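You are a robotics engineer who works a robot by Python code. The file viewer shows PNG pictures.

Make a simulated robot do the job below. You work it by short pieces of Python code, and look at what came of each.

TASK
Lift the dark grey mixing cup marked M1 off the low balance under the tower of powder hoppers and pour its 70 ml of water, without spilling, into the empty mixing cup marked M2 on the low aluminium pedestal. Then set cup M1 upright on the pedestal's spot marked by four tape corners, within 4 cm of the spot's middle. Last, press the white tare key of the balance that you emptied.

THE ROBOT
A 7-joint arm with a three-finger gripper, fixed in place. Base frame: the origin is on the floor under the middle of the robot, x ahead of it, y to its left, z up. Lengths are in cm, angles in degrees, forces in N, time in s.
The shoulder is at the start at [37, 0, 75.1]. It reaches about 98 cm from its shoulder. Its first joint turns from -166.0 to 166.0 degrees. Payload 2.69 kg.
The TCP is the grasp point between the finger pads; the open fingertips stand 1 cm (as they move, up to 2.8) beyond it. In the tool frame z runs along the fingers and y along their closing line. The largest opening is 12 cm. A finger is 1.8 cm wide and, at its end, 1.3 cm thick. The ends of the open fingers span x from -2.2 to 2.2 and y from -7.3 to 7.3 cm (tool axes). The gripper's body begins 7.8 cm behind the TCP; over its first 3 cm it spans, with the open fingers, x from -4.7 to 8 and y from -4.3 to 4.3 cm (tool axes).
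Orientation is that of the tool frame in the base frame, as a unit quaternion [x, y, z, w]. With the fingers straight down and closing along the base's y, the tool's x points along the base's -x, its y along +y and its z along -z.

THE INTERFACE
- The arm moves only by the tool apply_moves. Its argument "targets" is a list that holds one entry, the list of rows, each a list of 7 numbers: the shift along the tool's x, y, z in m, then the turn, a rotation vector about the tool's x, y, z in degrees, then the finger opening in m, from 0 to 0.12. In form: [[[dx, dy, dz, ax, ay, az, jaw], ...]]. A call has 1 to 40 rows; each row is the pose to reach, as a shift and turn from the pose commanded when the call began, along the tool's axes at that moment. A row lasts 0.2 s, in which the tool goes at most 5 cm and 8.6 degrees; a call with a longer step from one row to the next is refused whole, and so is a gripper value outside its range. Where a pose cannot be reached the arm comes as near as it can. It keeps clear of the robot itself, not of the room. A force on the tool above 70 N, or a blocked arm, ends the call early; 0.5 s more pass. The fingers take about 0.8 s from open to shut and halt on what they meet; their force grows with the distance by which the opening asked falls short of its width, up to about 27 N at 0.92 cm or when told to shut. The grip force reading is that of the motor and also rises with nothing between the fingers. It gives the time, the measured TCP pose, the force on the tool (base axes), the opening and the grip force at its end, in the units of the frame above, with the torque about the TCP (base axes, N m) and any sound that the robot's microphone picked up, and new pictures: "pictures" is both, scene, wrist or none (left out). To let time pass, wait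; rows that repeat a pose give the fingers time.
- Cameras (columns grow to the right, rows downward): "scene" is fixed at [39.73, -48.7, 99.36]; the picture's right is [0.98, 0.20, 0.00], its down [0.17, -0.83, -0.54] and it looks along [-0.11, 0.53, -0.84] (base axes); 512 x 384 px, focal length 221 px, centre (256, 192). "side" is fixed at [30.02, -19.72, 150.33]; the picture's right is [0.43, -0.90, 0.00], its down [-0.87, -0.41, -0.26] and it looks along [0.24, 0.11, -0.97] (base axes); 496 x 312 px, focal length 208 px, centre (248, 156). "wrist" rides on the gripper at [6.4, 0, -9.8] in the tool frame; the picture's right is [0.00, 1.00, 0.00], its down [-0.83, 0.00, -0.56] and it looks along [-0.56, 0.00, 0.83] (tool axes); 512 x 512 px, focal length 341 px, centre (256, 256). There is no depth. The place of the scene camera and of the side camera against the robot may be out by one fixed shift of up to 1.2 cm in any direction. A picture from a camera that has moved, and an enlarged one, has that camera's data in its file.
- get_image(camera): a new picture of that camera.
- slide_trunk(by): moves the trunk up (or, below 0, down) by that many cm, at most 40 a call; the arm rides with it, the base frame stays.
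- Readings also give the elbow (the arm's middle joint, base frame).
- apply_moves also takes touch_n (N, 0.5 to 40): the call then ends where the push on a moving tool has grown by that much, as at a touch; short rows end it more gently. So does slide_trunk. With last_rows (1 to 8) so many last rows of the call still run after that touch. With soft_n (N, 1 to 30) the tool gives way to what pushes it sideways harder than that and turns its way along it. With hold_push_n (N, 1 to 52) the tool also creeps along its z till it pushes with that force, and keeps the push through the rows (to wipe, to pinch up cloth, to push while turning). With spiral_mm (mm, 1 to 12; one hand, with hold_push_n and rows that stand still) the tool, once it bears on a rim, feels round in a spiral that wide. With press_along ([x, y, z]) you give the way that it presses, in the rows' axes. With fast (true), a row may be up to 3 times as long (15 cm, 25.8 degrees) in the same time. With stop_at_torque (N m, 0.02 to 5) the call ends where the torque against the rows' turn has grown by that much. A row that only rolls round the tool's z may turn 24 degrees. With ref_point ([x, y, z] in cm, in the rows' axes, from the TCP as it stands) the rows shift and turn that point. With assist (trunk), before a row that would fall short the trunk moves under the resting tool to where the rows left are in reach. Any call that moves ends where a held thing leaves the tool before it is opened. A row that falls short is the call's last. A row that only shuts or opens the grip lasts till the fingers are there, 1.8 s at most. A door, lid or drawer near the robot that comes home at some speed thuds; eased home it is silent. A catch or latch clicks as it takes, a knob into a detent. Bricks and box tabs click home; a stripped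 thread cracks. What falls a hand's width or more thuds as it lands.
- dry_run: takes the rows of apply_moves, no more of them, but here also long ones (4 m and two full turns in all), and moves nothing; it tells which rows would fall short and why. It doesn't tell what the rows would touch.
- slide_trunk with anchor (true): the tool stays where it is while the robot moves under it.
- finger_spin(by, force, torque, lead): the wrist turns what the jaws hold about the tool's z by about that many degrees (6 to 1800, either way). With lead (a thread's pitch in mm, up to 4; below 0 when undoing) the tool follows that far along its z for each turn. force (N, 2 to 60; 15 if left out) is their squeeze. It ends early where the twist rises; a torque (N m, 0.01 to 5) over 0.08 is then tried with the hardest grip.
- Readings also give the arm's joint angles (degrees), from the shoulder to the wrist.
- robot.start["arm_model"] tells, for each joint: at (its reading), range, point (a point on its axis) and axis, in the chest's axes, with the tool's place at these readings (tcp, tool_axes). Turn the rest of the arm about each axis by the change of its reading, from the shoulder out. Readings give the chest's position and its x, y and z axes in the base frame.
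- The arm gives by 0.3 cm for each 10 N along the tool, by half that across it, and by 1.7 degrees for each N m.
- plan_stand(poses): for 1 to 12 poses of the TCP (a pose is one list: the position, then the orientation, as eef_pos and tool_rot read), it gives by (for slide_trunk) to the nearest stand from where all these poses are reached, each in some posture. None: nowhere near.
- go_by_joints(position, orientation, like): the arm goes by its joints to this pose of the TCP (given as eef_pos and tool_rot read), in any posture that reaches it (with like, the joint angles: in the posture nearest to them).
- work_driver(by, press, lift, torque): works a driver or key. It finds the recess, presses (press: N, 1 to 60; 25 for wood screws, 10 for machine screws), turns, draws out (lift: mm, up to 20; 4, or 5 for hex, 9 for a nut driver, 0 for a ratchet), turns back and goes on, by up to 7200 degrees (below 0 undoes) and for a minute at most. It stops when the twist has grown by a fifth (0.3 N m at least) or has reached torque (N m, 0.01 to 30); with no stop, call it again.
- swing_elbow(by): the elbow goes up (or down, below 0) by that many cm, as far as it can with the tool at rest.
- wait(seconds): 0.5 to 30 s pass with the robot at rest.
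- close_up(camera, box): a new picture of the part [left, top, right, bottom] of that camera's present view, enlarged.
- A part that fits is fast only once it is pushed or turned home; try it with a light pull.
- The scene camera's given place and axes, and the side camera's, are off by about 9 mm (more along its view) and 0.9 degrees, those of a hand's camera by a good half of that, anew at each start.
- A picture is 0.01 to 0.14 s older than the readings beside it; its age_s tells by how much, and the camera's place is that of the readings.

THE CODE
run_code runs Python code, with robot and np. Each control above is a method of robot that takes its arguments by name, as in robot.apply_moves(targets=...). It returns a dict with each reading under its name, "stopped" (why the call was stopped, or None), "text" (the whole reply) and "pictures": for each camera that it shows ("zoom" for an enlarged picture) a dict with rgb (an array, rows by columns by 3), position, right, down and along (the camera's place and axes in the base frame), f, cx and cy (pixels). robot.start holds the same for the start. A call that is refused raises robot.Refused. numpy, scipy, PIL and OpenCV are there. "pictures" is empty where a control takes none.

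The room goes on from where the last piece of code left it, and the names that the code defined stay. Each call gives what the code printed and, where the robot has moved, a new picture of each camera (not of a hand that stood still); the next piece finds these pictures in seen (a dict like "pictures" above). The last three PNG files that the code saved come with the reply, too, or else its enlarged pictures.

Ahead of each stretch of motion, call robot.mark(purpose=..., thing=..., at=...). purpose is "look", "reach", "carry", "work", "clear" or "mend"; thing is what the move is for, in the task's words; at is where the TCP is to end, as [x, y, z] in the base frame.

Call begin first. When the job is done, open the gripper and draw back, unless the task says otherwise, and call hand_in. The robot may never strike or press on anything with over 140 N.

Request:
begin()

```text
The code runs in /workdir/runs/start0.
t: 0.0
eef_pos: [70.23, -5.17, 61.18]
tool_rot: [0.0, 1.0, 0.0, -0.001]
force: [0.3, 0.6, 0.7]
moment: [0.02, 0.01, 0.05]
opening: 12.0
grasp_force: 0.1
joint angles: [25.9, 13.0, 18.6, 136.2, -7.8, 31.7, -1.1]
elbow: [48.75, -4.36, 112.73]
trunk travel left (down, up): [-4.8, 53.8]
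chest position: [37.1, 0.03, 75.0]
chest axes: [[1.0, 0.0002, -0.0012], [-0.0002, 1.0, -0.0001], [0.0012, 0.0001, 1.0]]
at 0 s; pictures: scene, wrist, side
```

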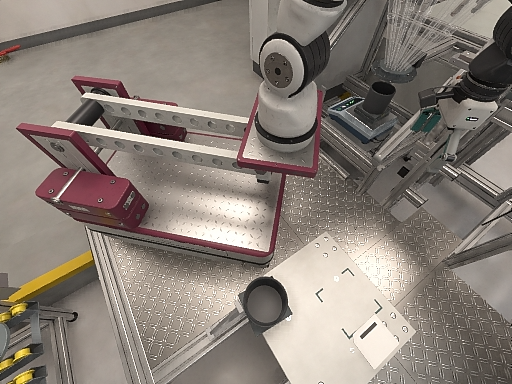

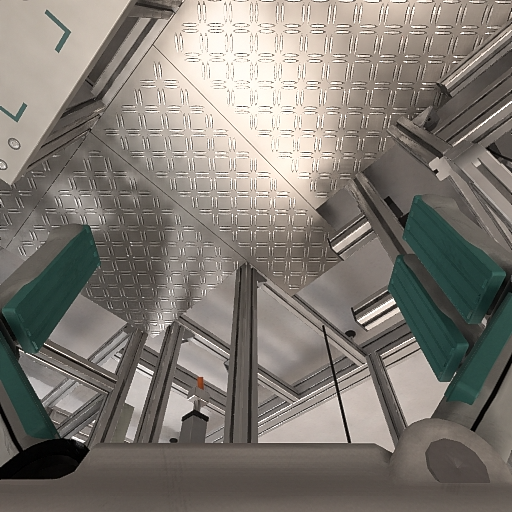

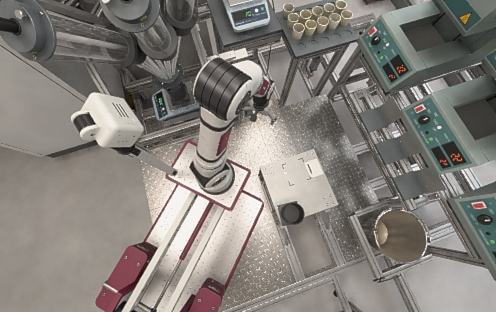

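```python
import json
print(robot.start.keys())
print(robot.start['arm_model'])
for k,v in robot.start['pictures'].items():
    print(k,{a:b for a,b in v.items() if a!='rgb'})
from PIL import Image
Z={}
def zoom(cam,box,name):
    r=robot.close_up(camera=cam,box=box)
    p=r['pictures']['zoom']
    Z[name]=p
    Image.fromarray(p['rgb']).save(name+'.png')
    print(name,p['rgb'].shape,{a:b for a,b in p.items() if a!='rgb'})
    return p
zoom('scene',[315,60,425,160],'s_bal')
zoom('side',[135,65,215,135],'d_bal')
zoom('scene',[225,225,425,384],'s_ped')
```

```text
dict_keys(['stopped', 'text', 't', 'eef_pos', 'tool_rot', 'force', 'moment', 'opening', 'grasp_force', 'joint angles', 'elbow', 'trunk travel left (down, up)', 'chest position', 'chest axes', 'pictures', 'arm_model'])
{'at': [25.9, 12.96, 18.55, 136.22, -7.81, 31.69, -1.13], 'range': [[-164.0, 164.0], [-84.0, 118.0], [-147.0, 147.0], [2.0, 147.0], [-164.0, 164.0], [-115.0, 115.0], [-172.0, 172.0]], 'point': [[-0.07, 0.0, -15.61], [-0.09, 0.0, 0.17], [2.27, -1.16, 11.64], [11.51, -4.3, 37.59], [20.61, -5.0, 30.14], [33.06, -5.25, 10.03], [33.07, -5.25, 3.03]], 'axis': [[0.0012, 0.0001, -1.0], [0.4368, 0.8996, 0.0006], [0.2006, -0.098, 0.9748], [0.135, 0.9882, 0.0716], [0.5266, -0.0104, -0.8501], [0.0197, 0.9998, 0.0], [0.0016, 0.0, -1.0]], 'slides': [False, False, False, False, False, False, False], 'tcp': [33.1, -5.25, -13.51], 'tool_axes': [[-1.0, -0.0001, -0.0016], [-0.0001, 1.0, 0.0], [0.0016, 0.0, -1.0]]}
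scene {'position': array([ 39.73, -48.7 ,  99.36]), 'right': array([0.9793, 0.2026, 0.    ]), 'down': array([ 0.1708, -0.8254, -0.5382]), 'along': array([-0.109 ,  0.527 , -0.8428]), 'f': 221.4, 'cx': 256.0, 'cy': 192.0, 'age_s': 0.072}
wrist {'position': array([63.79, -5.29, 71.07]), 'right': array([-6.1e-03,  1.0e+00,  4.0e-04]), 'down': array([0.8316, 0.0048, 0.5554]), 'along': array([ 0.5554,  0.0038, -0.8316]), 'f': 341.1, 'cx': 256.0, 'cy': 256.0, 'age_s': 0.071}
side {'position': array([ 30.02, -19.72, 150.33]), 'right': array([ 0.4288, -0.9034,  0.    ]), 'down': array([-0.8722, -0.414 , -0.2607]), 'along': array([ 0.2355,  0.1118, -0.9654]), 'f': 207.8, 'cx': 248.0, 'cy': 156.0, 'age_s': 0.079}
s_bal (384, 512, 3) {'position': array([ 39.73, -48.7 ,  99.36]), 'right': array([0.9793, 0.2026, 0.    ]), 'down': array([ 0.1708, -0.8254, -0.5382]), 'along': array([-0.109 ,  0.527 , -0.8428]), 'f': 850.1, 'cx': -181.8, 'cy': 506.9, 'age_s': 0.072}
d_bal (312, 496, 3) {'position': array([ 30.02, -19.72, 150.33]), 'right': array([ 0.4288, -0.9034,  0.    ]), 'down': array([-0.8722, -0.414 , -0.2607]), 'along': array([ 0.2355,  0.1118, -0.9654]), 'f': 926.2, 'cx': 573.4, 'cy': 405.6, 'age_s': 0.079}
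s_ped (384, 512, 3) {'position': array([ 39.73, -48.7 ,  99.36]), 'right': array([0.9793, 0.2026, 0.    ]), 'down': array([ 0.1708, -0.8254, -0.5382]), 'along': array([-0.109 ,  0.527 , -0.8428]), 'f': 534.6, 'cx': 89.4, 'cy': -79.7, 'age_s': 0.072}
at 0 s; pictures: s_bal.png, d_bal.png, s_ped.png
```

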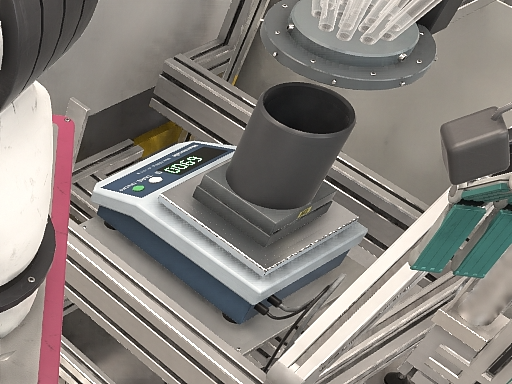

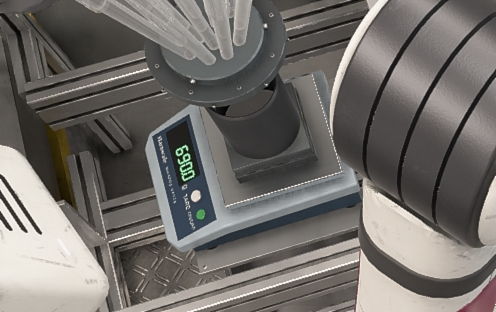

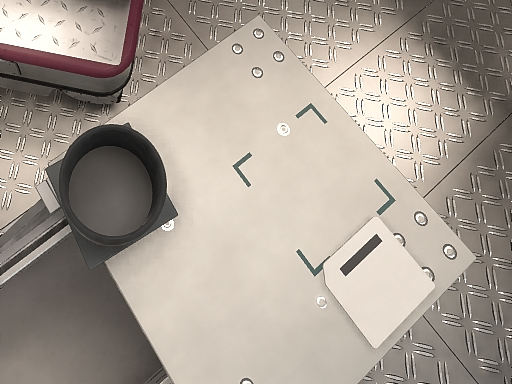

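```python
zoom('side',[250,140,350,235],'d_ped')
zoom('scene',[345,70,410,130],'s_cup')
zoom('side',[150,70,202,122],'d_cup')
```

```text
d_ped (312, 496, 3) {'position': array([ 30.02, -19.72, 150.33]), 'right': array([ 0.4288, -0.9034,  0.    ]), 'down': array([-0.8722, -0.414 , -0.2607]), 'along': array([ 0.2355,  0.1118, -0.9654]), 'f': 682.5, 'cx': 77.2, 'cy': 52.5, 'age_s': 0.079}
s_cup (384, 512, 3) {'position': array([ 39.73, -48.7 ,  99.36]), 'right': array([0.9793, 0.2026, 0.    ]), 'down': array([ 0.1708, -0.8254, -0.5382]), 'along': array([-0.109 ,  0.527 , -0.8428]), 'f': 1416.8, 'cx': -521.6, 'cy': 780.8, 'age_s': 0.072}
d_cup (312, 496, 3) {'position': array([ 30.02, -19.72, 150.33]), 'right': array([ 0.4288, -0.9034,  0.    ]), 'down': array([-0.8722, -0.414 , -0.2607]), 'along': array([ 0.2355,  0.1118, -0.9654]), 'f': 1246.8, 'cx': 680.0, 'cy': 516.0, 'age_s': 0.079}
at 0 s; pictures: d_ped.png, s_cup.png, d_cup.png
```

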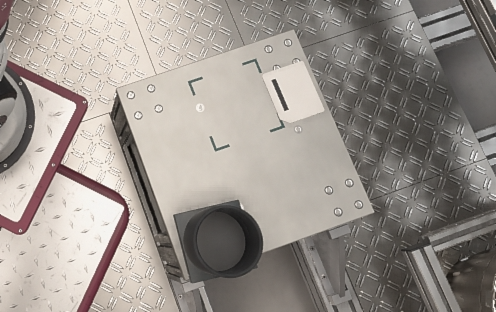

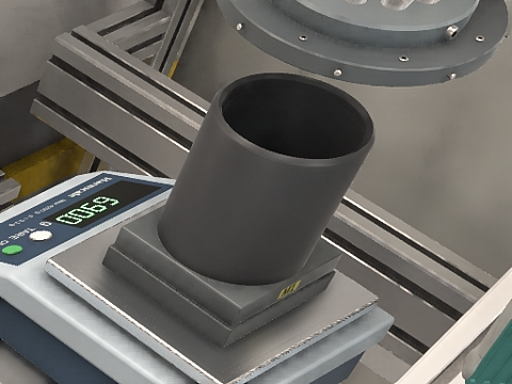

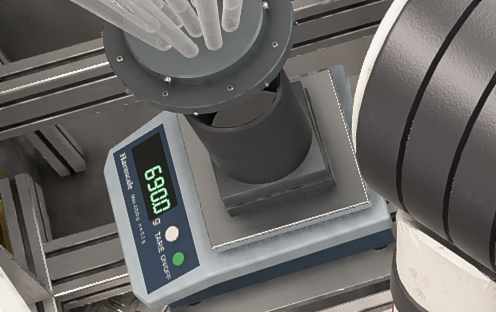

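```python
zoom('scene',[290,0,512,220],'s_wide')
zoom('side',[70,0,300,170],'d_wide')
zoom('side',[220,60,440,290],'d_wide2')
```

```text
s_wide (384, 512, 3) {'position': array([ 39.73, -48.7 ,  99.36]), 'right': array([0.9793, 0.2026, 0.    ]), 'down': array([ 0.1708, -0.8254, -0.5382]), 'along': array([-0.109 ,  0.527 , -0.8428]), 'f': 386.4, 'cx': 65.2, 'cy': 335.1, 'age_s': 0.072}
d_wide (312, 496, 3) {'position': array([ 30.02, -19.72, 150.33]), 'right': array([ 0.4288, -0.9034,  0.    ]), 'down': array([-0.8722, -0.414 , -0.2607]), 'along': array([ 0.2355,  0.1118, -0.9654]), 'f': 381.4, 'cx': 363.6, 'cy': 286.3, 'age_s': 0.079}
d_wide2 (312, 496, 3) {'position': array([ 30.02, -19.72, 150.33]), 'right': array([ 0.4288, -0.9034,  0.    ]), 'down': array([-0.8722, -0.414 , -0.2607]), 'along': array([ 0.2355,  0.1118, -0.9654]), 'f': 281.9, 'cx': 159.6, 'cy': 130.2, 'age_s': 0.079}
at 0 s; pictures: s_wide.png, d_wide.png, d_wide2.png
```

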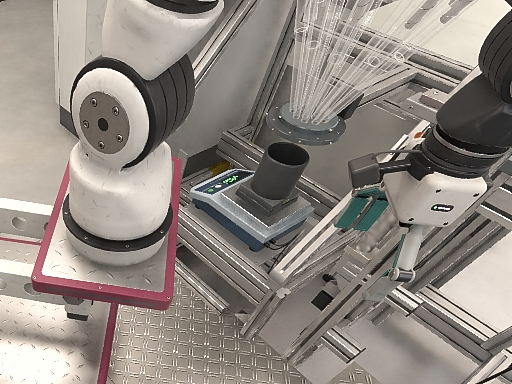

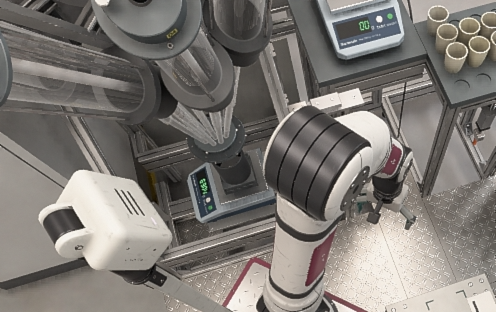

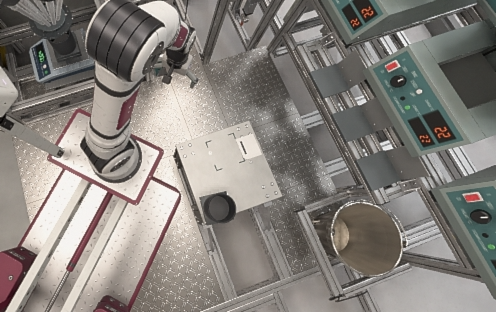

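```python
def ray(p,uv):
    d=np.array(p['along'])+np.array(p['right'])*(uv[0]-p['cx'])/p['f']+np.array(p['down'])*(uv[1]-p['cy'])/p['f']
    return np.array(p['position'],float),d/np.linalg.norm(d)
def tri(*obs):
    A=np.zeros((3,3));b=np.zeros(3);rs=[]
    for n,uv in obs:
        o,d=ray(Z[n] if isinstance(n,str) else n,uv);M=np.eye(3)-np.outer(d,d);A+=M;b+=M@o;rs.append((o,M))
    x=np.linalg.solve(A,b)
    return np.round(x,2),[round(float(np.linalg.norm(M@(x-o))),2) for o,M in rs]
def onz(n,uv,z):
    o,d=ray(Z[n] if isinstance(n,str) else n,uv);return o+d*(z-o[2])/d[2]
def proj(p,X):
    p=Z[p] if isinstance(p,str) else p
    X=np.atleast_2d(X)-np.array(p['position'])
    w=X@np.array(p['along'])
    return np.c_[p['cx']+p['f']*(X@np.array(p['right']))/w,p['cy']+p['f']*(X@np.array(p['down']))/w]
print('tare',tri(('s_cup',(41,235)),('d_cup',(172,233))))
print('green',tri(('s_cup',(12,250)),('d_cup',(178,259))))
print('pan c1',tri(('s_cup',(48,261)),('d_cup',(211,248))))
print('pan c2',tri(('s_bal',(264,271)),('d_cup',(370,206))))
print('pan c3',tri(('s_cup',(379,299)),('d_cup',(330,69))))
print('ped c1',tri(('s_ped',(260,14)),('d_ped',(116,88))))
print('ped c2',tri(('s_ped',(476,256)),('d_ped',(295,30))))
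for a,b in [((311,104),(190,82)),((235,166),(215,149)),((394,200),(256,61)),((316,274),(283,127))]:
    print('tape',tri(('s_ped',a),('d_ped',b)))
print('screw',tri(('s_ped',(283,129)),('d_ped',(200,107))))
print('M2 rim c',tri(('s_ped',(113,183)),('d_ped',(227,242))))
def up(n,box=None,s=3,name=None):
    im=Image.fromarray(Z[n]['rgb'])
    if box: im=im.crop(box)
    im=im.resize((im.width*s,im.height*s),Image.BICUBIC)
    im.save((name or n+'_up')+'.png')
zoom('scene',[232,268,302,338],'s_m2')
zoom('side',[268,188,316,236],'d_m2')
zoom('scene',[365,40,440,100],'s_noz')
```

```text
tare (array([65.25, 59.5 , 25.16]), [0.5, 0.5])
green (array([62.94, 57.41, 24.89]), [0.45, 0.45])
pan c1 (array([65.06, 53.55, 27.03]), [0.42, 0.42])
pan c2 (array([76.67, 39.89, 28.15]), [0.24, 0.24])
pan c3 (array([89.3 , 52.16, 28.39]), [0.51, 0.51])
ped c1 (array([ 57.06, -14.9 ,  28.46]), [0.33, 0.33])
ped c2 (array([ 79.55, -39.85,  32.54]), [0.16, 0.16])
tape (array([ 63.4 , -26.6 ,  30.06]), [0.29, 0.29])
tape (array([ 54.67, -35.48,  28.33]), [0.44, 0.44])
tape (array([ 71.81, -35.85,  31.43]), [0.43, 0.43])
tape (array([ 63.11, -44.71,  30.65]), [0.63, 0.63])
screw (array([ 60.26, -30.08,  28.98]), [0.33, 0.33])
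M2 rim c (array([ 40.15, -41.53,  37.32]), [0.62, 0.62])
s_m2 (384, 512, 3) {'position': array([ 39.73, -48.7 ,  99.36]), 'right': array([0.9793, 0.2026, 0.    ]), 'down': array([ 0.1708, -0.8254, -0.5382]), 'along': array([-0.109 ,  0.527 , -0.8428]), 'f': 1214.4, 'cx': 195.7, 'cy': -416.9, 'age_s': 0.072}
d_m2 (312, 496, 3) {'position': array([ 30.02, -19.72, 150.33]), 'right': array([ 0.4288, -0.9034,  0.    ]), 'down': array([-0.8722, -0.414 , -0.2607]), 'along': array([ 0.2355,  0.1118, -0.9654]), 'f': 1350.7, 'cx': -38.0, 'cy': -208.0, 'age_s': 0.079}
s_noz (384, 512, 3) {'position': array([ 39.73, -48.7 ,  99.36]), 'right': array([0.9793, 0.2026, 0.    ]), 'down': array([ 0.1708, -0.8254, -0.5382]), 'along': array([-0.109 ,  0.527 , -0.8428]), 'f': 1416.8, 'cx': -681.6, 'cy': 972.8, 'age_s': 0.072}
at 0 s; pictures: s_m2.png, d_m2.png, s_noz.png
```

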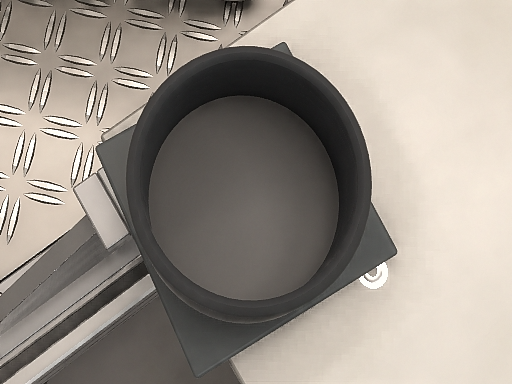

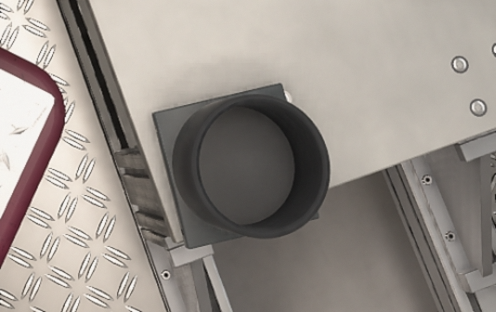

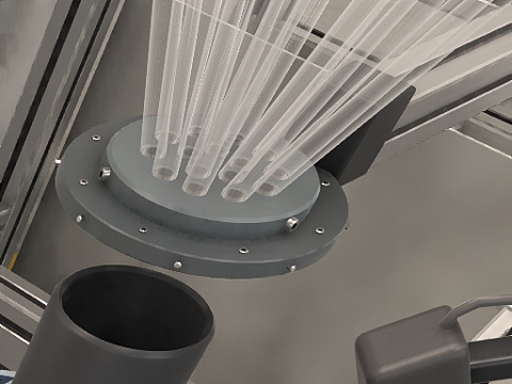

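```python
for k,v in robot.start['pictures'].items(): Z[k+'0']=v
zoom('wrist',[0,0,200,200],'w_ped')
zoom('scene',[305,228,420,343],'s_ped2')
zoom('side',[255,145,330,200],'d_ped2')
up('w_ped',s=2);up('s_ped2',s=2);up('d_ped2',s=2)
```

```text
w_ped (512, 512, 3) {'position': array([63.79, -5.29, 71.07]), 'right': array([-6.1e-03,  1.0e+00,  4.0e-04]), 'down': array([0.8316, 0.0048, 0.5554]), 'along': array([ 0.5554,  0.0038, -0.8316]), 'f': 873.3, 'cx': 655.4, 'cy': 655.4, 'age_s': 0.071}
s_ped2 (384, 512, 3) {'position': array([ 39.73, -48.7 ,  99.36]), 'right': array([0.9793, 0.2026, 0.    ]), 'down': array([ 0.1708, -0.8254, -0.5382]), 'along': array([-0.109 ,  0.527 , -0.8428]), 'f': 739.2, 'cx': -99.6, 'cy': -120.2, 'age_s': 0.072}
d_ped2 (312, 496, 3) {'position': array([ 30.02, -19.72, 150.33]), 'right': array([ 0.4288, -0.9034,  0.    ]), 'down': array([-0.8722, -0.414 , -0.2607]), 'along': array([ 0.2355,  0.1118, -0.9654]), 'f': 1178.8, 'cx': -4.4, 'cy': 62.4, 'age_s': 0.079}
at 0 s; pictures: w_ped_up.png, s_ped2_up.png, d_ped2_up.png
```

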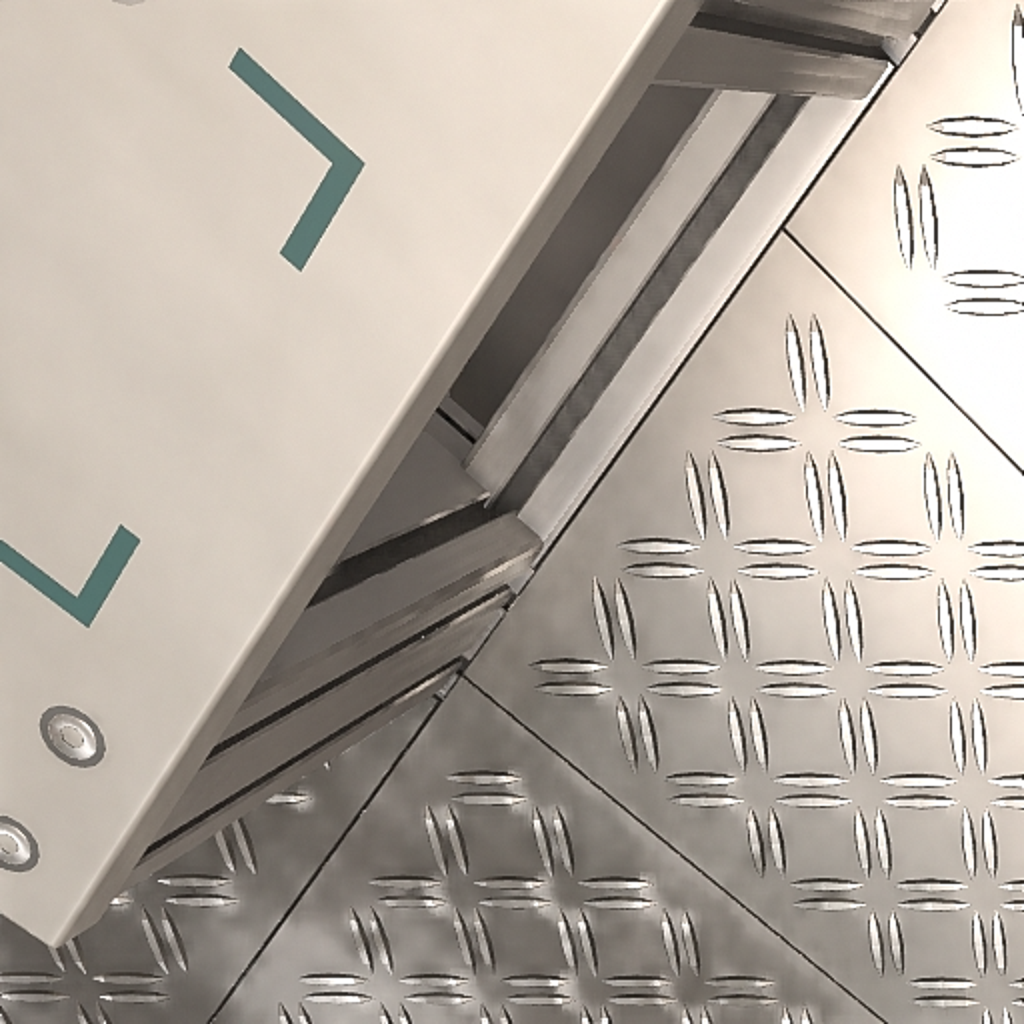

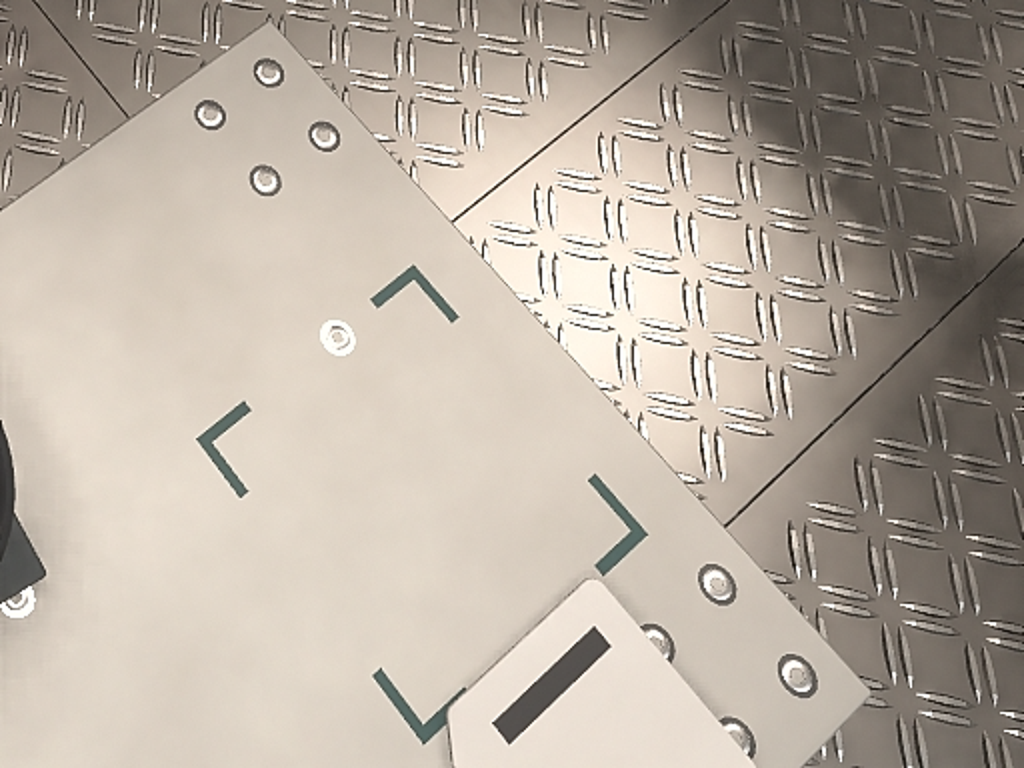

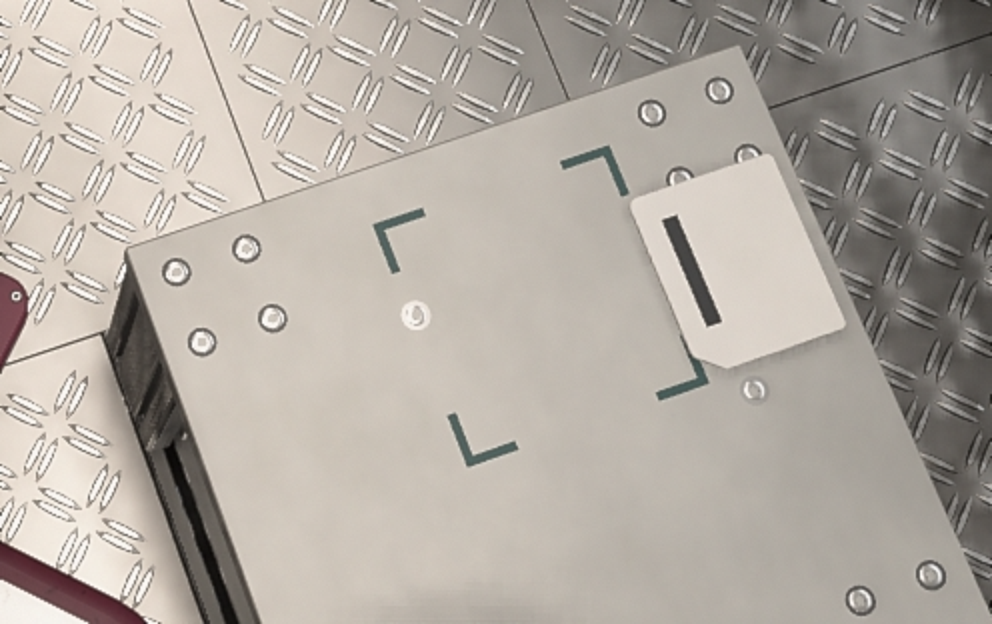

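```python
from scipy.optimize import least_squares
from scipy.spatial.transform import Rotation as R
h=lambda *a:(a[0]/2,a[1]/2)
PTS={
'c1':('ped',[('s_ped2',h(268,19)),('d_ped2',h(127,247))]),
'c2':('ped',[('s_ped2',h(872,693)),('d_ped2',h(738,45)),('w_ped',h(55,946))]),
'A1':('ped',[('s_ped2',h(268,73)),('d_ped2',h(176,271))]),
'A2':('ped',[('s_ped2',h(324,136)),('d_ped2',h(246,248))]),
'A3':('ped',[('s_ped2',h(210,114)),('d_ped2',h(202,342))]),
'A4':('ped',[('s_ped2',h(265,180)),('d_ped2',h(272,318))]),
'W':('ped',[('s_ped2',h(337,338)),('d_ped2',h(415,315))]),
't1':('ped',[('s_ped2',h(414,265)),('d_ped2',h(374,226)),('w_ped',h(365,163))]),
't2':('ped',[('s_ped2',h(196,440)),('d_ped2',h(468,467))]),
't3':('ped',[('s_ped2',h(648,535)),('d_ped2',h(610,146)),('w_ped',h(90,628))]),
't4':('ped',[('s_ped2',h(424,744)),('d_ped2',h(708,383))]),
'B1':('ped',[('s_ped2',h(717,584)),('d_ped2',h(651,113)),('w_ped',h(72,736))]),
'B2':('ped',[('s_ped2',h(797,675)),('d_ped2',h(719,90)),('w_ped',h(8,843))]),
'tare':(None,[('s_cup',(41,235)),('d_cup',(172,233))]),
'green':(None,[('s_cup',(12,250)),('d_cup',(178,259))]),
'p1':('pan',[('s_cup',(48,261)),('d_cup',(211,248))]),
'p2':('pan',[('s_bal',(264,271)),('d_cup',(370,206))]),
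'p3':('pan',[('s_cup',(379,299)),('d_cup',(330,69))]),
}
CAL={'s':np.zeros(6),'d':np.zeros(6),'w':np.zeros(6)}
def camof(n):
    if n.startswith('side'): return 'd'
    return n[0]
def corr(n,cal=None):
    cal=cal or CAL
    p=Z[n];c=cal[camof(n)]
    B=np.c_[p['right'],p['down'],p['along']]
    B2=B@R.from_rotvec(np.radians(c[3:])).as_matrix()
    q=dict(p);q['position']=np.array(p['position'])+B@c[:3];q['right'],q['down'],q['along']=B2.T
    return q
def bundle(PTS,extra=None,verbose=True):
    names=list(PTS);planes=sorted({v[0] for v in PTS.values() if v[0]})
    X0=np.array([tri(*PTS[k][1])[0] for k in names])
    z0=[np.mean([X0[i,2] for i,k in enumerate(names) if PTS[k][0]==pl]) for pl in planes]
    def unp(x):
        cal={'s':x[:6],'d':x[6:12],'w':x[12:18]}
        return cal,dict(zip(planes,x[18:18+len(planes)])),dict(zip(names,x[18+len(planes):].reshape(-1,3)))
    def res(x):
        cal,zz,X=unp(x);r=[]
        r+=list(cal['s']/[.8,.8,1,.55,.55,.55]);r+=list(cal['d']/[.8,.8,1,.55,.55,.55]);r+=list(cal['w']/[.3,.3,.4,.3,.3,.3])
        cc={}
        for k in names:
            pl,obs=PTS[k]
            if pl:r.append((X[k][2]-zz[pl])/0.05)
            for n,uv in obs:
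                if n not in cc: cc[n]=corr(n,cal)
                r+=list((proj(cc[n],X[k])[0]-uv)/0.8)
        if extra: r+=extra(cal,zz,X)
        return np.array(r)
    s=least_squares(res,np.r_[np.zeros(18),z0,X0.ravel()],loss='soft_l1',f_scale=2)
    cal,zz,X=unp(s.x)
    cov=np.linalg.inv(s.jac.T@s.jac);sd=unp(np.sqrt(np.diag(cov)))
    if verbose:
        print('cost',s.cost,len(s.fun))
        for k in cal:print(k,cal[k].round(2),sd[0][k].round(2))
        print(zz,sd[1])
        for k in names:print(k,X[k].round(2),sd[2][k].round(2),[np.round(proj(corr(n,cal),X[k])[0]-uv,1).tolist() for n,uv in PTS[k][1]])
    return cal,zz,X
cal,zz,X=bundle(PTS)
```

```text
cost 10.10260067855118 116
s [-0.02  0.87  0.31  0.29 -0.32  0.8 ] [0.47 0.53 0.54 0.34 0.29 0.29]
d [-0.29 -0.05  0.11 -0.06 -0.07 -0.64] [0.64 0.63 0.85 0.3  0.31 0.3 ]
w [ 0.03  0.05 -0.14 -0.1  -0.08  0.02] [0.29 0.29 0.39 0.29 0.28 0.28]
{'pan': np.float64(24.601554464573397), 'ped': np.float64(25.4507781012528)} {'pan': np.float64(1.2839608806520049), 'ped': np.float64(0.8475391638719686)}
c1 [ 57.21 -14.47  25.45] [0.39 0.38 0.85] [[0.7, 0.2], [-0.5, 0.6]]
c2 [ 82.5  -40.01  25.42] [0.52 0.51 0.85] [[-0.0, -0.7], [-0.1, -0.0], [-0.6, 0.3]]
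A1 [ 57.24 -17.45  25.45] [0.39 0.38 0.85] [[0.2, -0.2], [0.1, 0.3]]
A2 [ 60.07 -20.3   25.45] [0.39 0.38 0.85] [[0.0, -0.1], [0.0, 0.1]]
A3 [ 54.37 -20.28  25.45] [0.39 0.39 0.85] [[-0.2, 0.3], [-0.2, -0.2]]
A4 [ 57.2  -23.13  25.45] [0.39 0.39 0.85] [[-0.1, 0.0], [0.0, -0.1]]
W [ 60.72 -30.    25.45] [0.39 0.43 0.85] [[0.0, -0.3], [0.4, 0.1]]
t1 [ 64.28 -25.99  25.46] [0.39 0.4  0.85] [[-0.5, 0.4], [-0.1, -0.6], [0.0, -0.0]]
t2 [ 54.48 -35.72  25.45] [0.38 0.47 0.85] [[-0.1, -0.1], [0.1, -0.0]]
t3 [ 74.04 -35.77  25.44] [0.45 0.47 0.85] [[0.1, -0.0], [-0.4, -0.5], [-0.3, -0.1]]
t4 [ 64.22 -45.47  25.45] [0.41 0.55 0.85] [[-0.1, -0.1], [0.3, -0.1]]
B1 [ 76.7  -37.2   25.48] [0.47 0.48 0.85] [[-0.0, 0.4], [0.4, 0.4], [0.5, -0.1]]
B2 [ 79.54 -40.03  25.47] [0.5  0.51 0.85] [[0.2, 0.3], [-0.1, 0.5], [0.3, -0.1]]
tare [65.45 61.49 22.5 ] [0.7  1.21 1.39] [[0.1, 0.0], [-0.1, 0.1]]
green [63.08 59.28 22.32] [0.68 1.16 1.37] [[-0.1, -0.0], [0.1, -0.1]]
p1 [65.24 55.25 24.59] [0.66 1.07 1.28] [[-0.0, -0.7], [0.6, 0.2]]
p2 [77.54 42.13 24.61] [0.7  0.9  1.28] [[-0.9, 0.8], [-0.1, -0.9]]
p3 [90.62 54.96 24.6 ] [0.86 1.07 1.29] [[0.3, 0.2], [-0.4, 0.3]]
at 0 s; pictures: none, as the robot has not moved
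```

```python
CAL=cal
up('s_m2',s=2);up('s_cup',s=2);up('d_m2',s=2)
```

```text
at 0 s; pictures: s_m2_up.png, s_cup_up.png, d_m2_up.png
```

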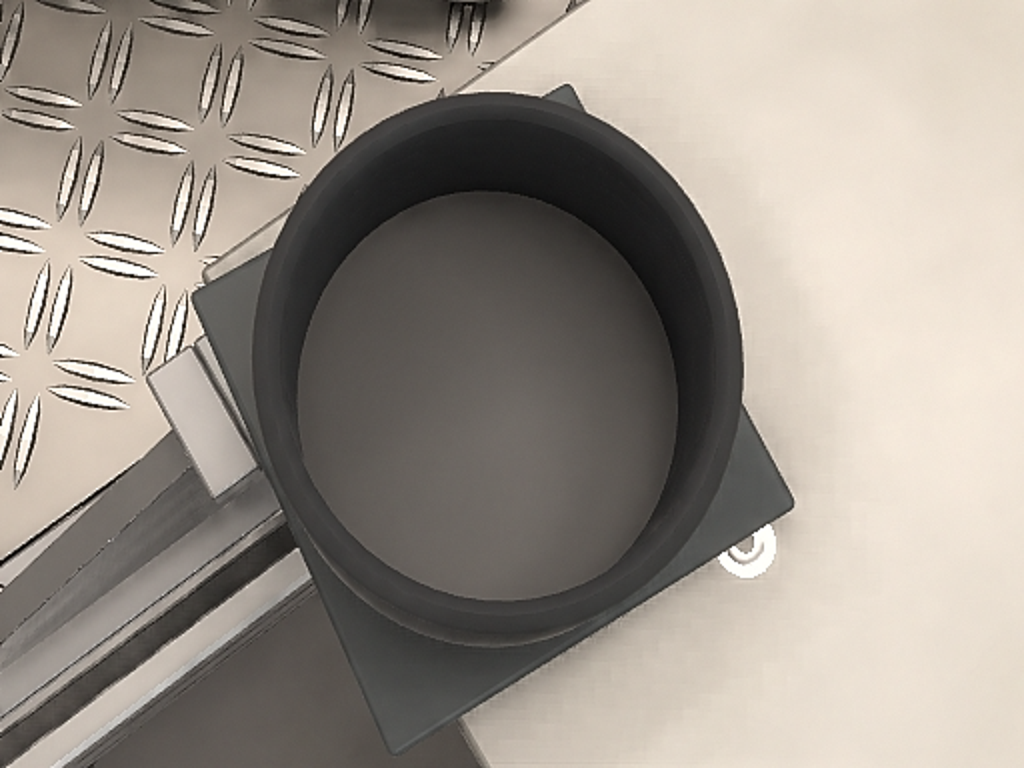

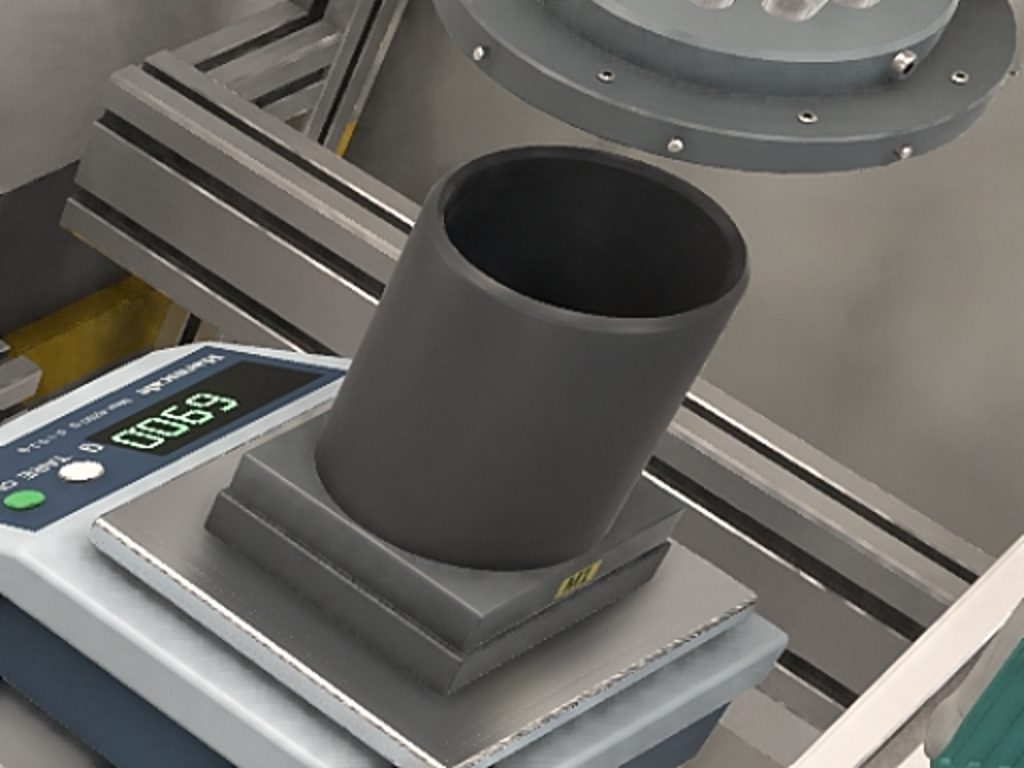

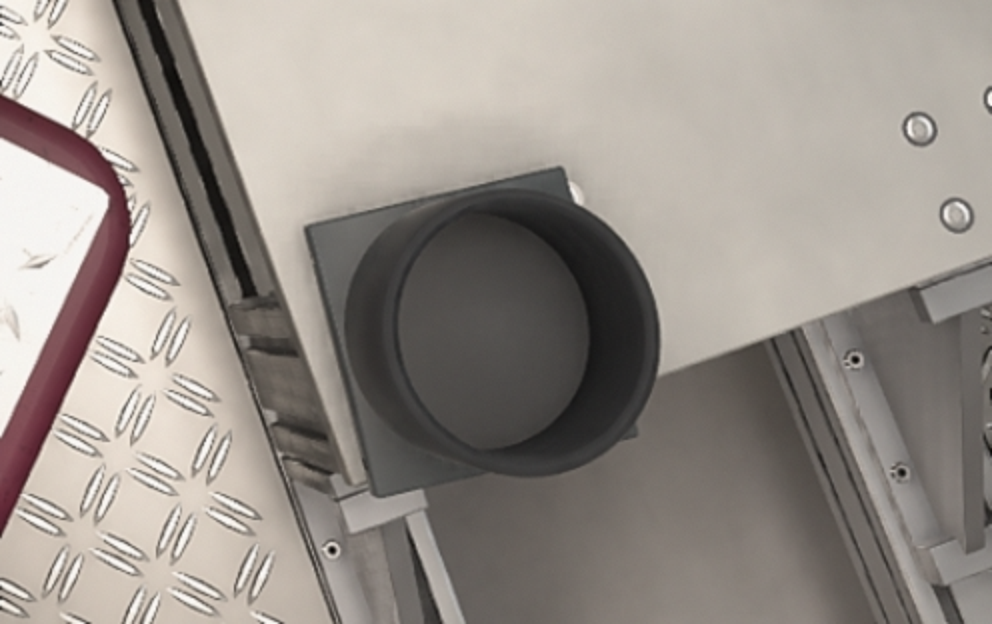

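```python
zoom('side',[148,58,200,110],'d_noz')
up('d_cup',s=2);up('s_noz',s=2);up('d_noz',s=2)
```

```text
d_noz (312, 496, 3) {'position': array([ 30.02, -19.72, 150.33]), 'right': array([ 0.4288, -0.9034,  0.    ]), 'down': array([-0.8722, -0.414 , -0.2607]), 'along': array([ 0.2355,  0.1118, -0.9654]), 'f': 1246.8, 'cx': 692.0, 'cy': 588.0, 'age_s': 0.079}
at 0 s; pictures: d_cup_up.png, s_noz_up.png, d_noz_up.png
```

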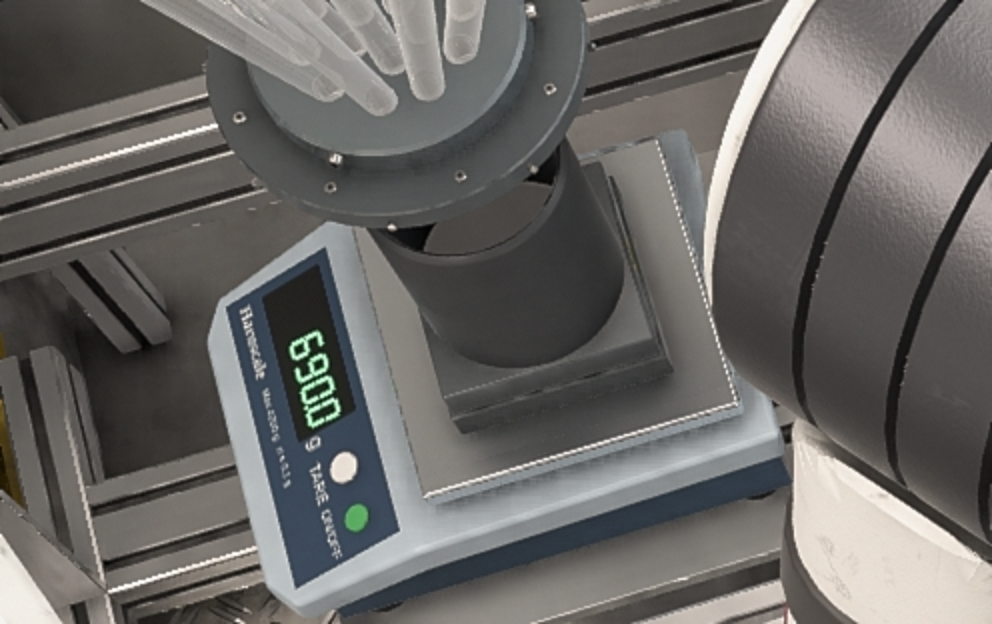

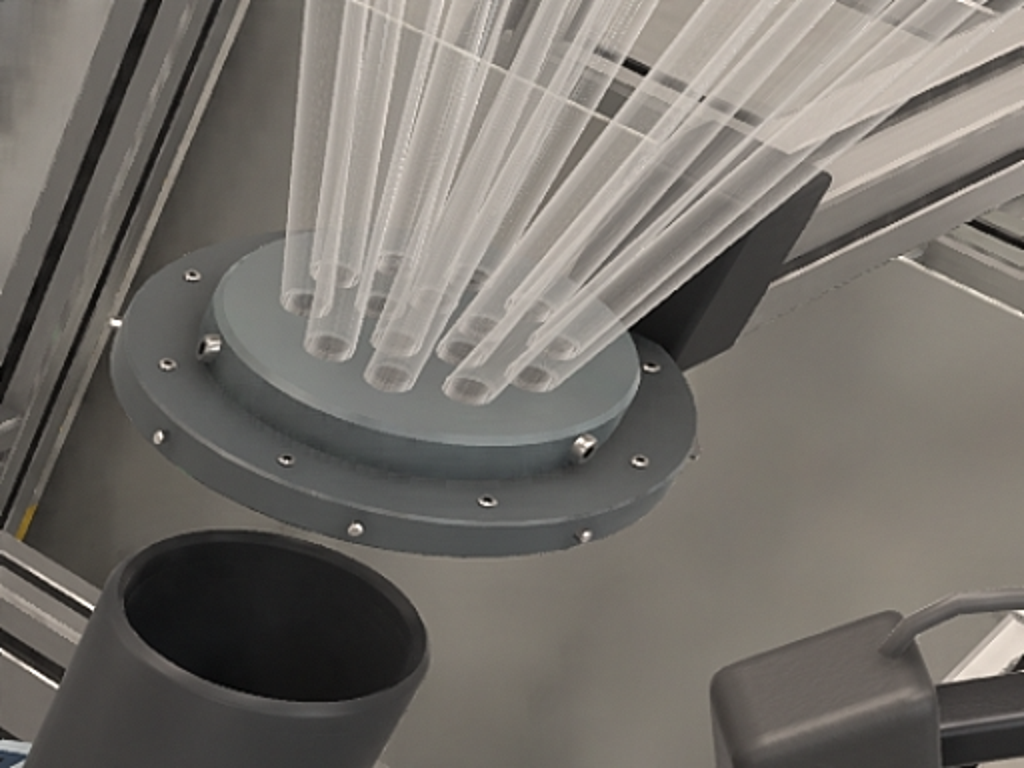

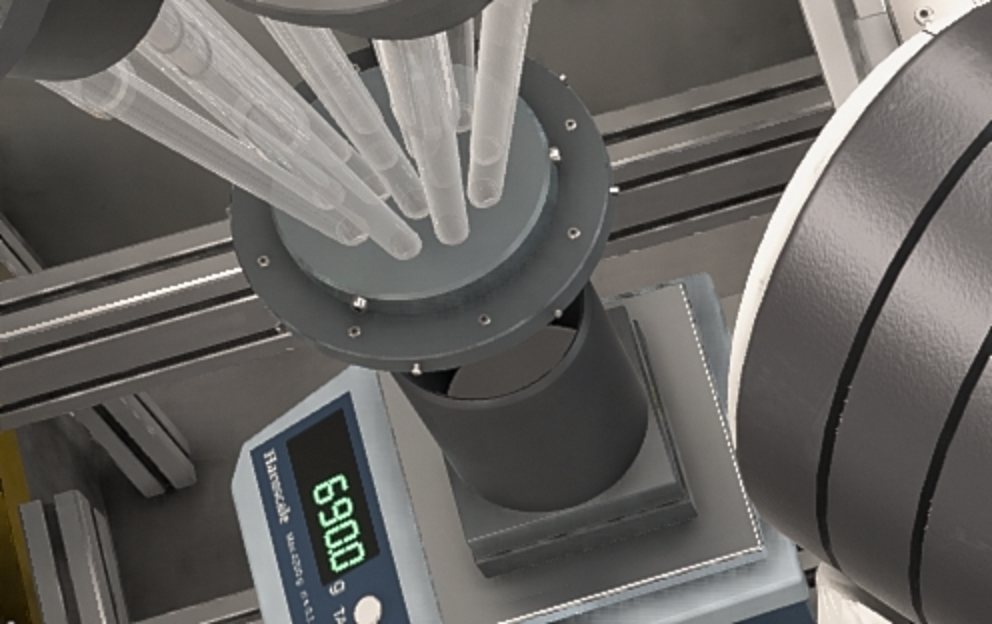

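```python
def T(*obs): return tri(*[(corr(n),h(*uv)) for n,uv in obs])
print('M2 base', T(('s_m2',(570,84)),('d_m2',(305,228))), T(('s_m2',(795,505)),('d_m2',(562,166))), T(('s_m2',(192,293)),('d_m2',(378,497))), T(('s_m2',(393,753)),('d_m2',(638,435))))
print('M1 base top', T(('s_cup',(245,455)),('d_cup',(447,397))), T(('s_cup',(482,616)),('d_cup',(657,337))))
print('M1 lower top', T(('s_cup',(220,493)),('d_cup',(452,420))), T(('s_cup',(462,658)),('d_cup',(668,357))))
print('M1 lower bot', T(('s_cup',(205,527)),('d_cup',(461,433))), T(('s_cup',(448,696)),('d_cup',(672,372))))
for a,b in [((286,459),(354,331)),((487,501),(485,319)),((640,461),(573,232)),((168,364),(263,261)),((651,367),(571,124)),((355,529),(417,368)),((586,537),(558,314)),((159,437),(281,328))]:
    print('noz',T(('s_noz',a),('d_noz',b)))
def fitcircle(obs,x0,fixz=None):
    cs={n:corr(n) for n,_ in obs}
    def res(x):
        z=x[2] if fixz is None else fixz
        r=[]
        for n,pts in obs:
            for uv in pts:
                P=onz(cs[n],h(*uv),z);r.append(np.hypot(*(P[:2]-x[:2]))-x[3])
        if fixz is not None:r.append(x[2]-fixz)
        return r
    s=least_squares(res,x0);return s.x.round(2),np.abs(s.fun).max().round(2)
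print('M2 rim outer',fitcircle([('s_m2',[(498,92),(743,355),(253,365),(330,162),(670,176),(600,117),(400,113),(722,460),(275,470)]),('d_m2',[(660,335),(530,476),(620,432),(620,232),(560,195),(648,390)])],[40,-41,37,5]))
print('M2 rim inner',fitcircle([('s_m2',[(498,120),(716,355),(498,600),(400,580),(600,576)]),('d_m2',[(397,330),(415,262),(420,400),(643,335),(530,459)])],[40,-41,37,5]))
print('M2 floor',fitcircle([('s_m2',[(485,191),(678,400),(298,400),(350,255),(620,252),(650,520)]),('d_m2',[(589,330),(480,212),(555,245),(555,415)])],[40,-41,30,5]))
print('M1 rim inner',fitcircle([('s_cup',[(444,215),(735,265),(560,158),(640,318),(500,282),(670,190),(470,175),(700,307)]),('d_cup',[(460,256),(520,235),(553,190),(410,245)])],[78,55,38,5]))
print('M1 rim outer',fitcircle([('s_cup',[(555,145),(750,265),(450,173),(680,177),(730,220)]),('d_cup',[(460,266),(568,160),(530,240)])],[78,55,38,5]))
print('M1 foot',fitcircle([('s_cup',[(316,465),(350,518),(420,555),(510,570),(580,556)]),('d_cup',[(520,367),(590,338),(622,285),(460,350)])],[78,55,28,5]))
```

```text
M2 base (array([ 40.81, -33.28,  26.64]), [0.12, 0.12]) (array([ 48.22, -42.51,  26.88]), [0.03, 0.03]) (array([ 31.71, -40.67,  27.15]), [0.04, 0.04]) (array([ 39.04, -49.82,  27.16]), [0.05, 0.05])
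M1 base top (array([69.74, 54.91, 28.46]), [0.05, 0.05]) (array([77.8 , 46.42, 28.66]), [0.07, 0.07])
M1 lower top (array([69.37, 55.1 , 26.54]), [0.04, 0.04]) (array([77.75, 46.2 , 26.91]), [0.01, 0.01])
M1 lower bot (array([69.42, 55.25, 24.85]), [0.01, 0.01]) (array([78.  , 46.65, 24.79]), [0.13, 0.13])
noz (array([74.63, 57.26, 42.71]), [2.12, 2.12])
noz (array([77.45, 49.32, 46.13]), [2.99, 2.99])
noz (array([80.74, 45.96, 49.52]), [1.96, 1.96])
noz (array([73.69, 63.57, 42.65]), [0.14, 0.14])
noz (array([82.53, 47.88, 51.57]), [0.07, 0.07])
noz (array([75.25, 53.09, 42.8 ]), [3.18, 3.18])
noz (array([78.88, 45.4 , 47.4 ]), [3.22, 3.22])
noz (array([72.92, 62.34, 40.5 ]), [1.03, 1.03])
M2 rim outer (array([ 40.02, -41.58,  36.85,   5.62]), np.float64(0.12))
M2 rim inner (array([ 39.99, -41.64,  36.81,   5.01]), np.float64(0.08))
M2 floor (array([ 40.03, -41.59,  27.87,   4.96]), np.float64(0.09))
M1 rim inner (array([77.86, 54.68, 38.63,  4.88]), np.float64(0.16))
M1 rim outer (array([77.65, 54.39, 38.99,  5.37]), np.float64(0.1))
M1 foot (array([77.99, 55.11, 28.37,  5.55]), np.float64(0.09))
at 0 s; pictures: none, as the robot has not moved
```

```python
NZ=[((286,459),(485,319)),((487,501),(573,232)),((640,461),(571,124)),((168,364),(354,331)),((192,275),(263,261)),((355,529),(558,314)),((586,537),(613,189)),((159,437),(417,368)),((115,322),(281,328))]
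for a,b in NZ: print('noz',T(('s_noz',a),('d_noz',b)))
zoom('scene',[395,60,512,175],'s_hand')
zoom('scene',[290,70,450,230],'s_fr')
zoom('side',[110,50,240,160],'d_fr')
up('s_hand',s=2);up('s_fr',s=2);up('d_fr',s=2)
```

```text
noz (array([73.89, 48.9 , 47.31]), [0.02, 0.02])
noz (array([79.85, 47.68, 47.22]), [0.05, 0.05])
noz (array([84.95, 50.83, 47.25]), [0.04, 0.04])
noz (array([70.66, 54.08, 47.32]), [0.06, 0.06])
noz (array([71.94, 59.91, 47.41]), [0.05, 0.05])
noz (array([75.96, 46.38, 46.65]), [0.06, 0.06])
noz (array([83.25, 47.75, 46.33]), [0.1, 0.1])
noz (array([70.47, 50.85, 46.63]), [0.02, 0.02])
noz (array([69.49, 57.67, 46.76]), [0.04, 0.04])
s_hand (384, 512, 3) {'position': array([ 39.73, -48.7 ,  99.36]), 'right': array([0.9793, 0.2026, 0.    ]), 'down': array([ 0.1708, -0.8254, -0.5382]), 'along': array([-0.109 ,  0.527 , -0.8428]), 'f': 739.2, 'cx': -342.8, 'cy': 440.8, 'age_s': 0.072}
s_fr (384, 512, 3) {'position': array([ 39.73, -48.7 ,  99.36]), 'right': array([0.9793, 0.2026, 0.    ]), 'down': array([ 0.1708, -0.8254, -0.5382]), 'along': array([-0.109 ,  0.527 , -0.8428]), 'f': 531.3, 'cx': -17.6, 'cy': 292.8, 'age_s': 0.072}
d_fr (312, 496, 3) {'position': array([ 30.02, -19.72, 150.33]), 'right': array([ 0.4288, -0.9034,  0.    ]), 'down': array([-0.8722, -0.414 , -0.2607]), 'along': array([ 0.2355,  0.1118, -0.9654]), 'f': 589.4, 'cx': 455.1, 'cy': 300.7, 'age_s': 0.079}
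at 0 s; pictures: s_hand_up.png, s_fr_up.png, d_fr_up.png
```

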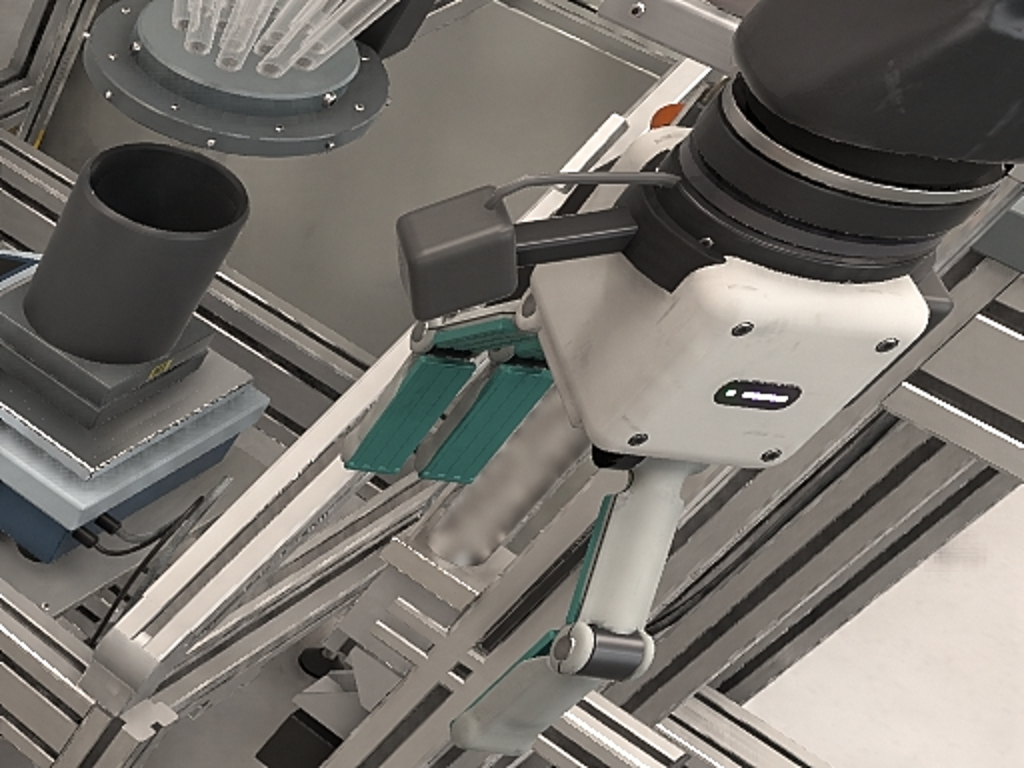

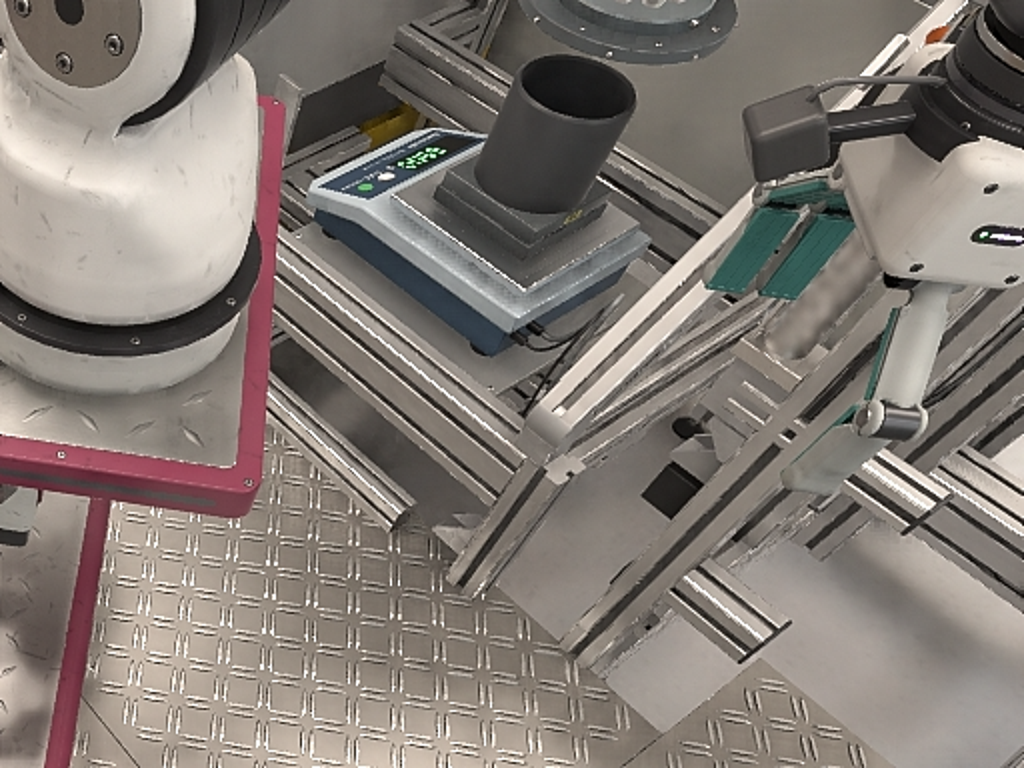

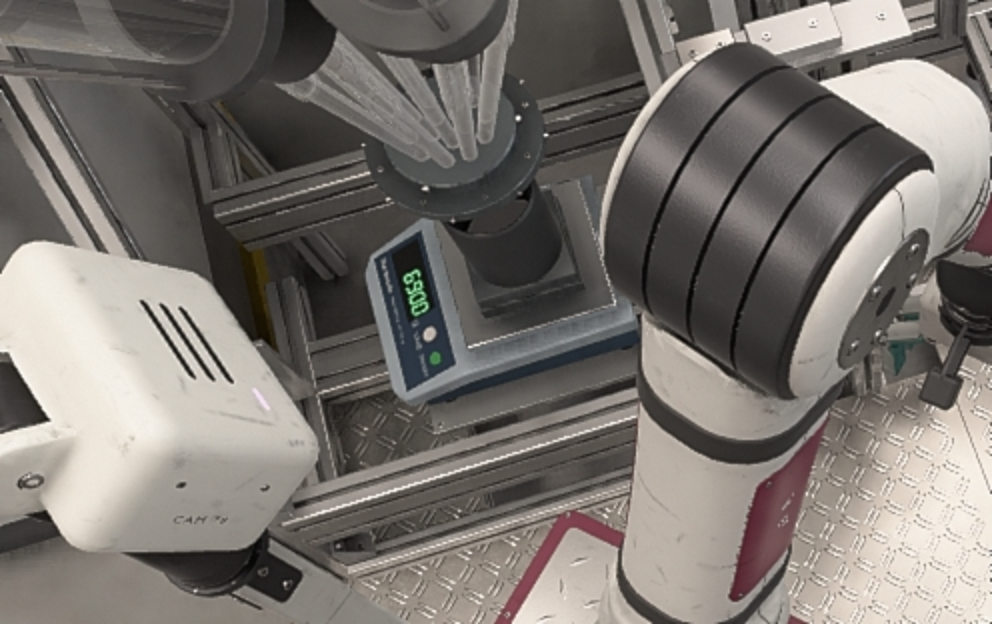

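```python
zoom('scene',[310,0,470,120],'s_top')
up('s_top',s=2);up('side0',s=2);up('wrist0',s=2)
```

```text
s_top (384, 512, 3) {'position': array([ 39.73, -48.7 ,  99.36]), 'right': array([0.9793, 0.2026, 0.    ]), 'down': array([ 0.1708, -0.8254, -0.5382]), 'along': array([-0.109 ,  0.527 , -0.8428]), 'f': 708.4, 'cx': -172.8, 'cy': 614.4, 'age_s': 0.072}
at 0 s; pictures: s_top_up.png, side0_up.png, wrist0_up.png
```

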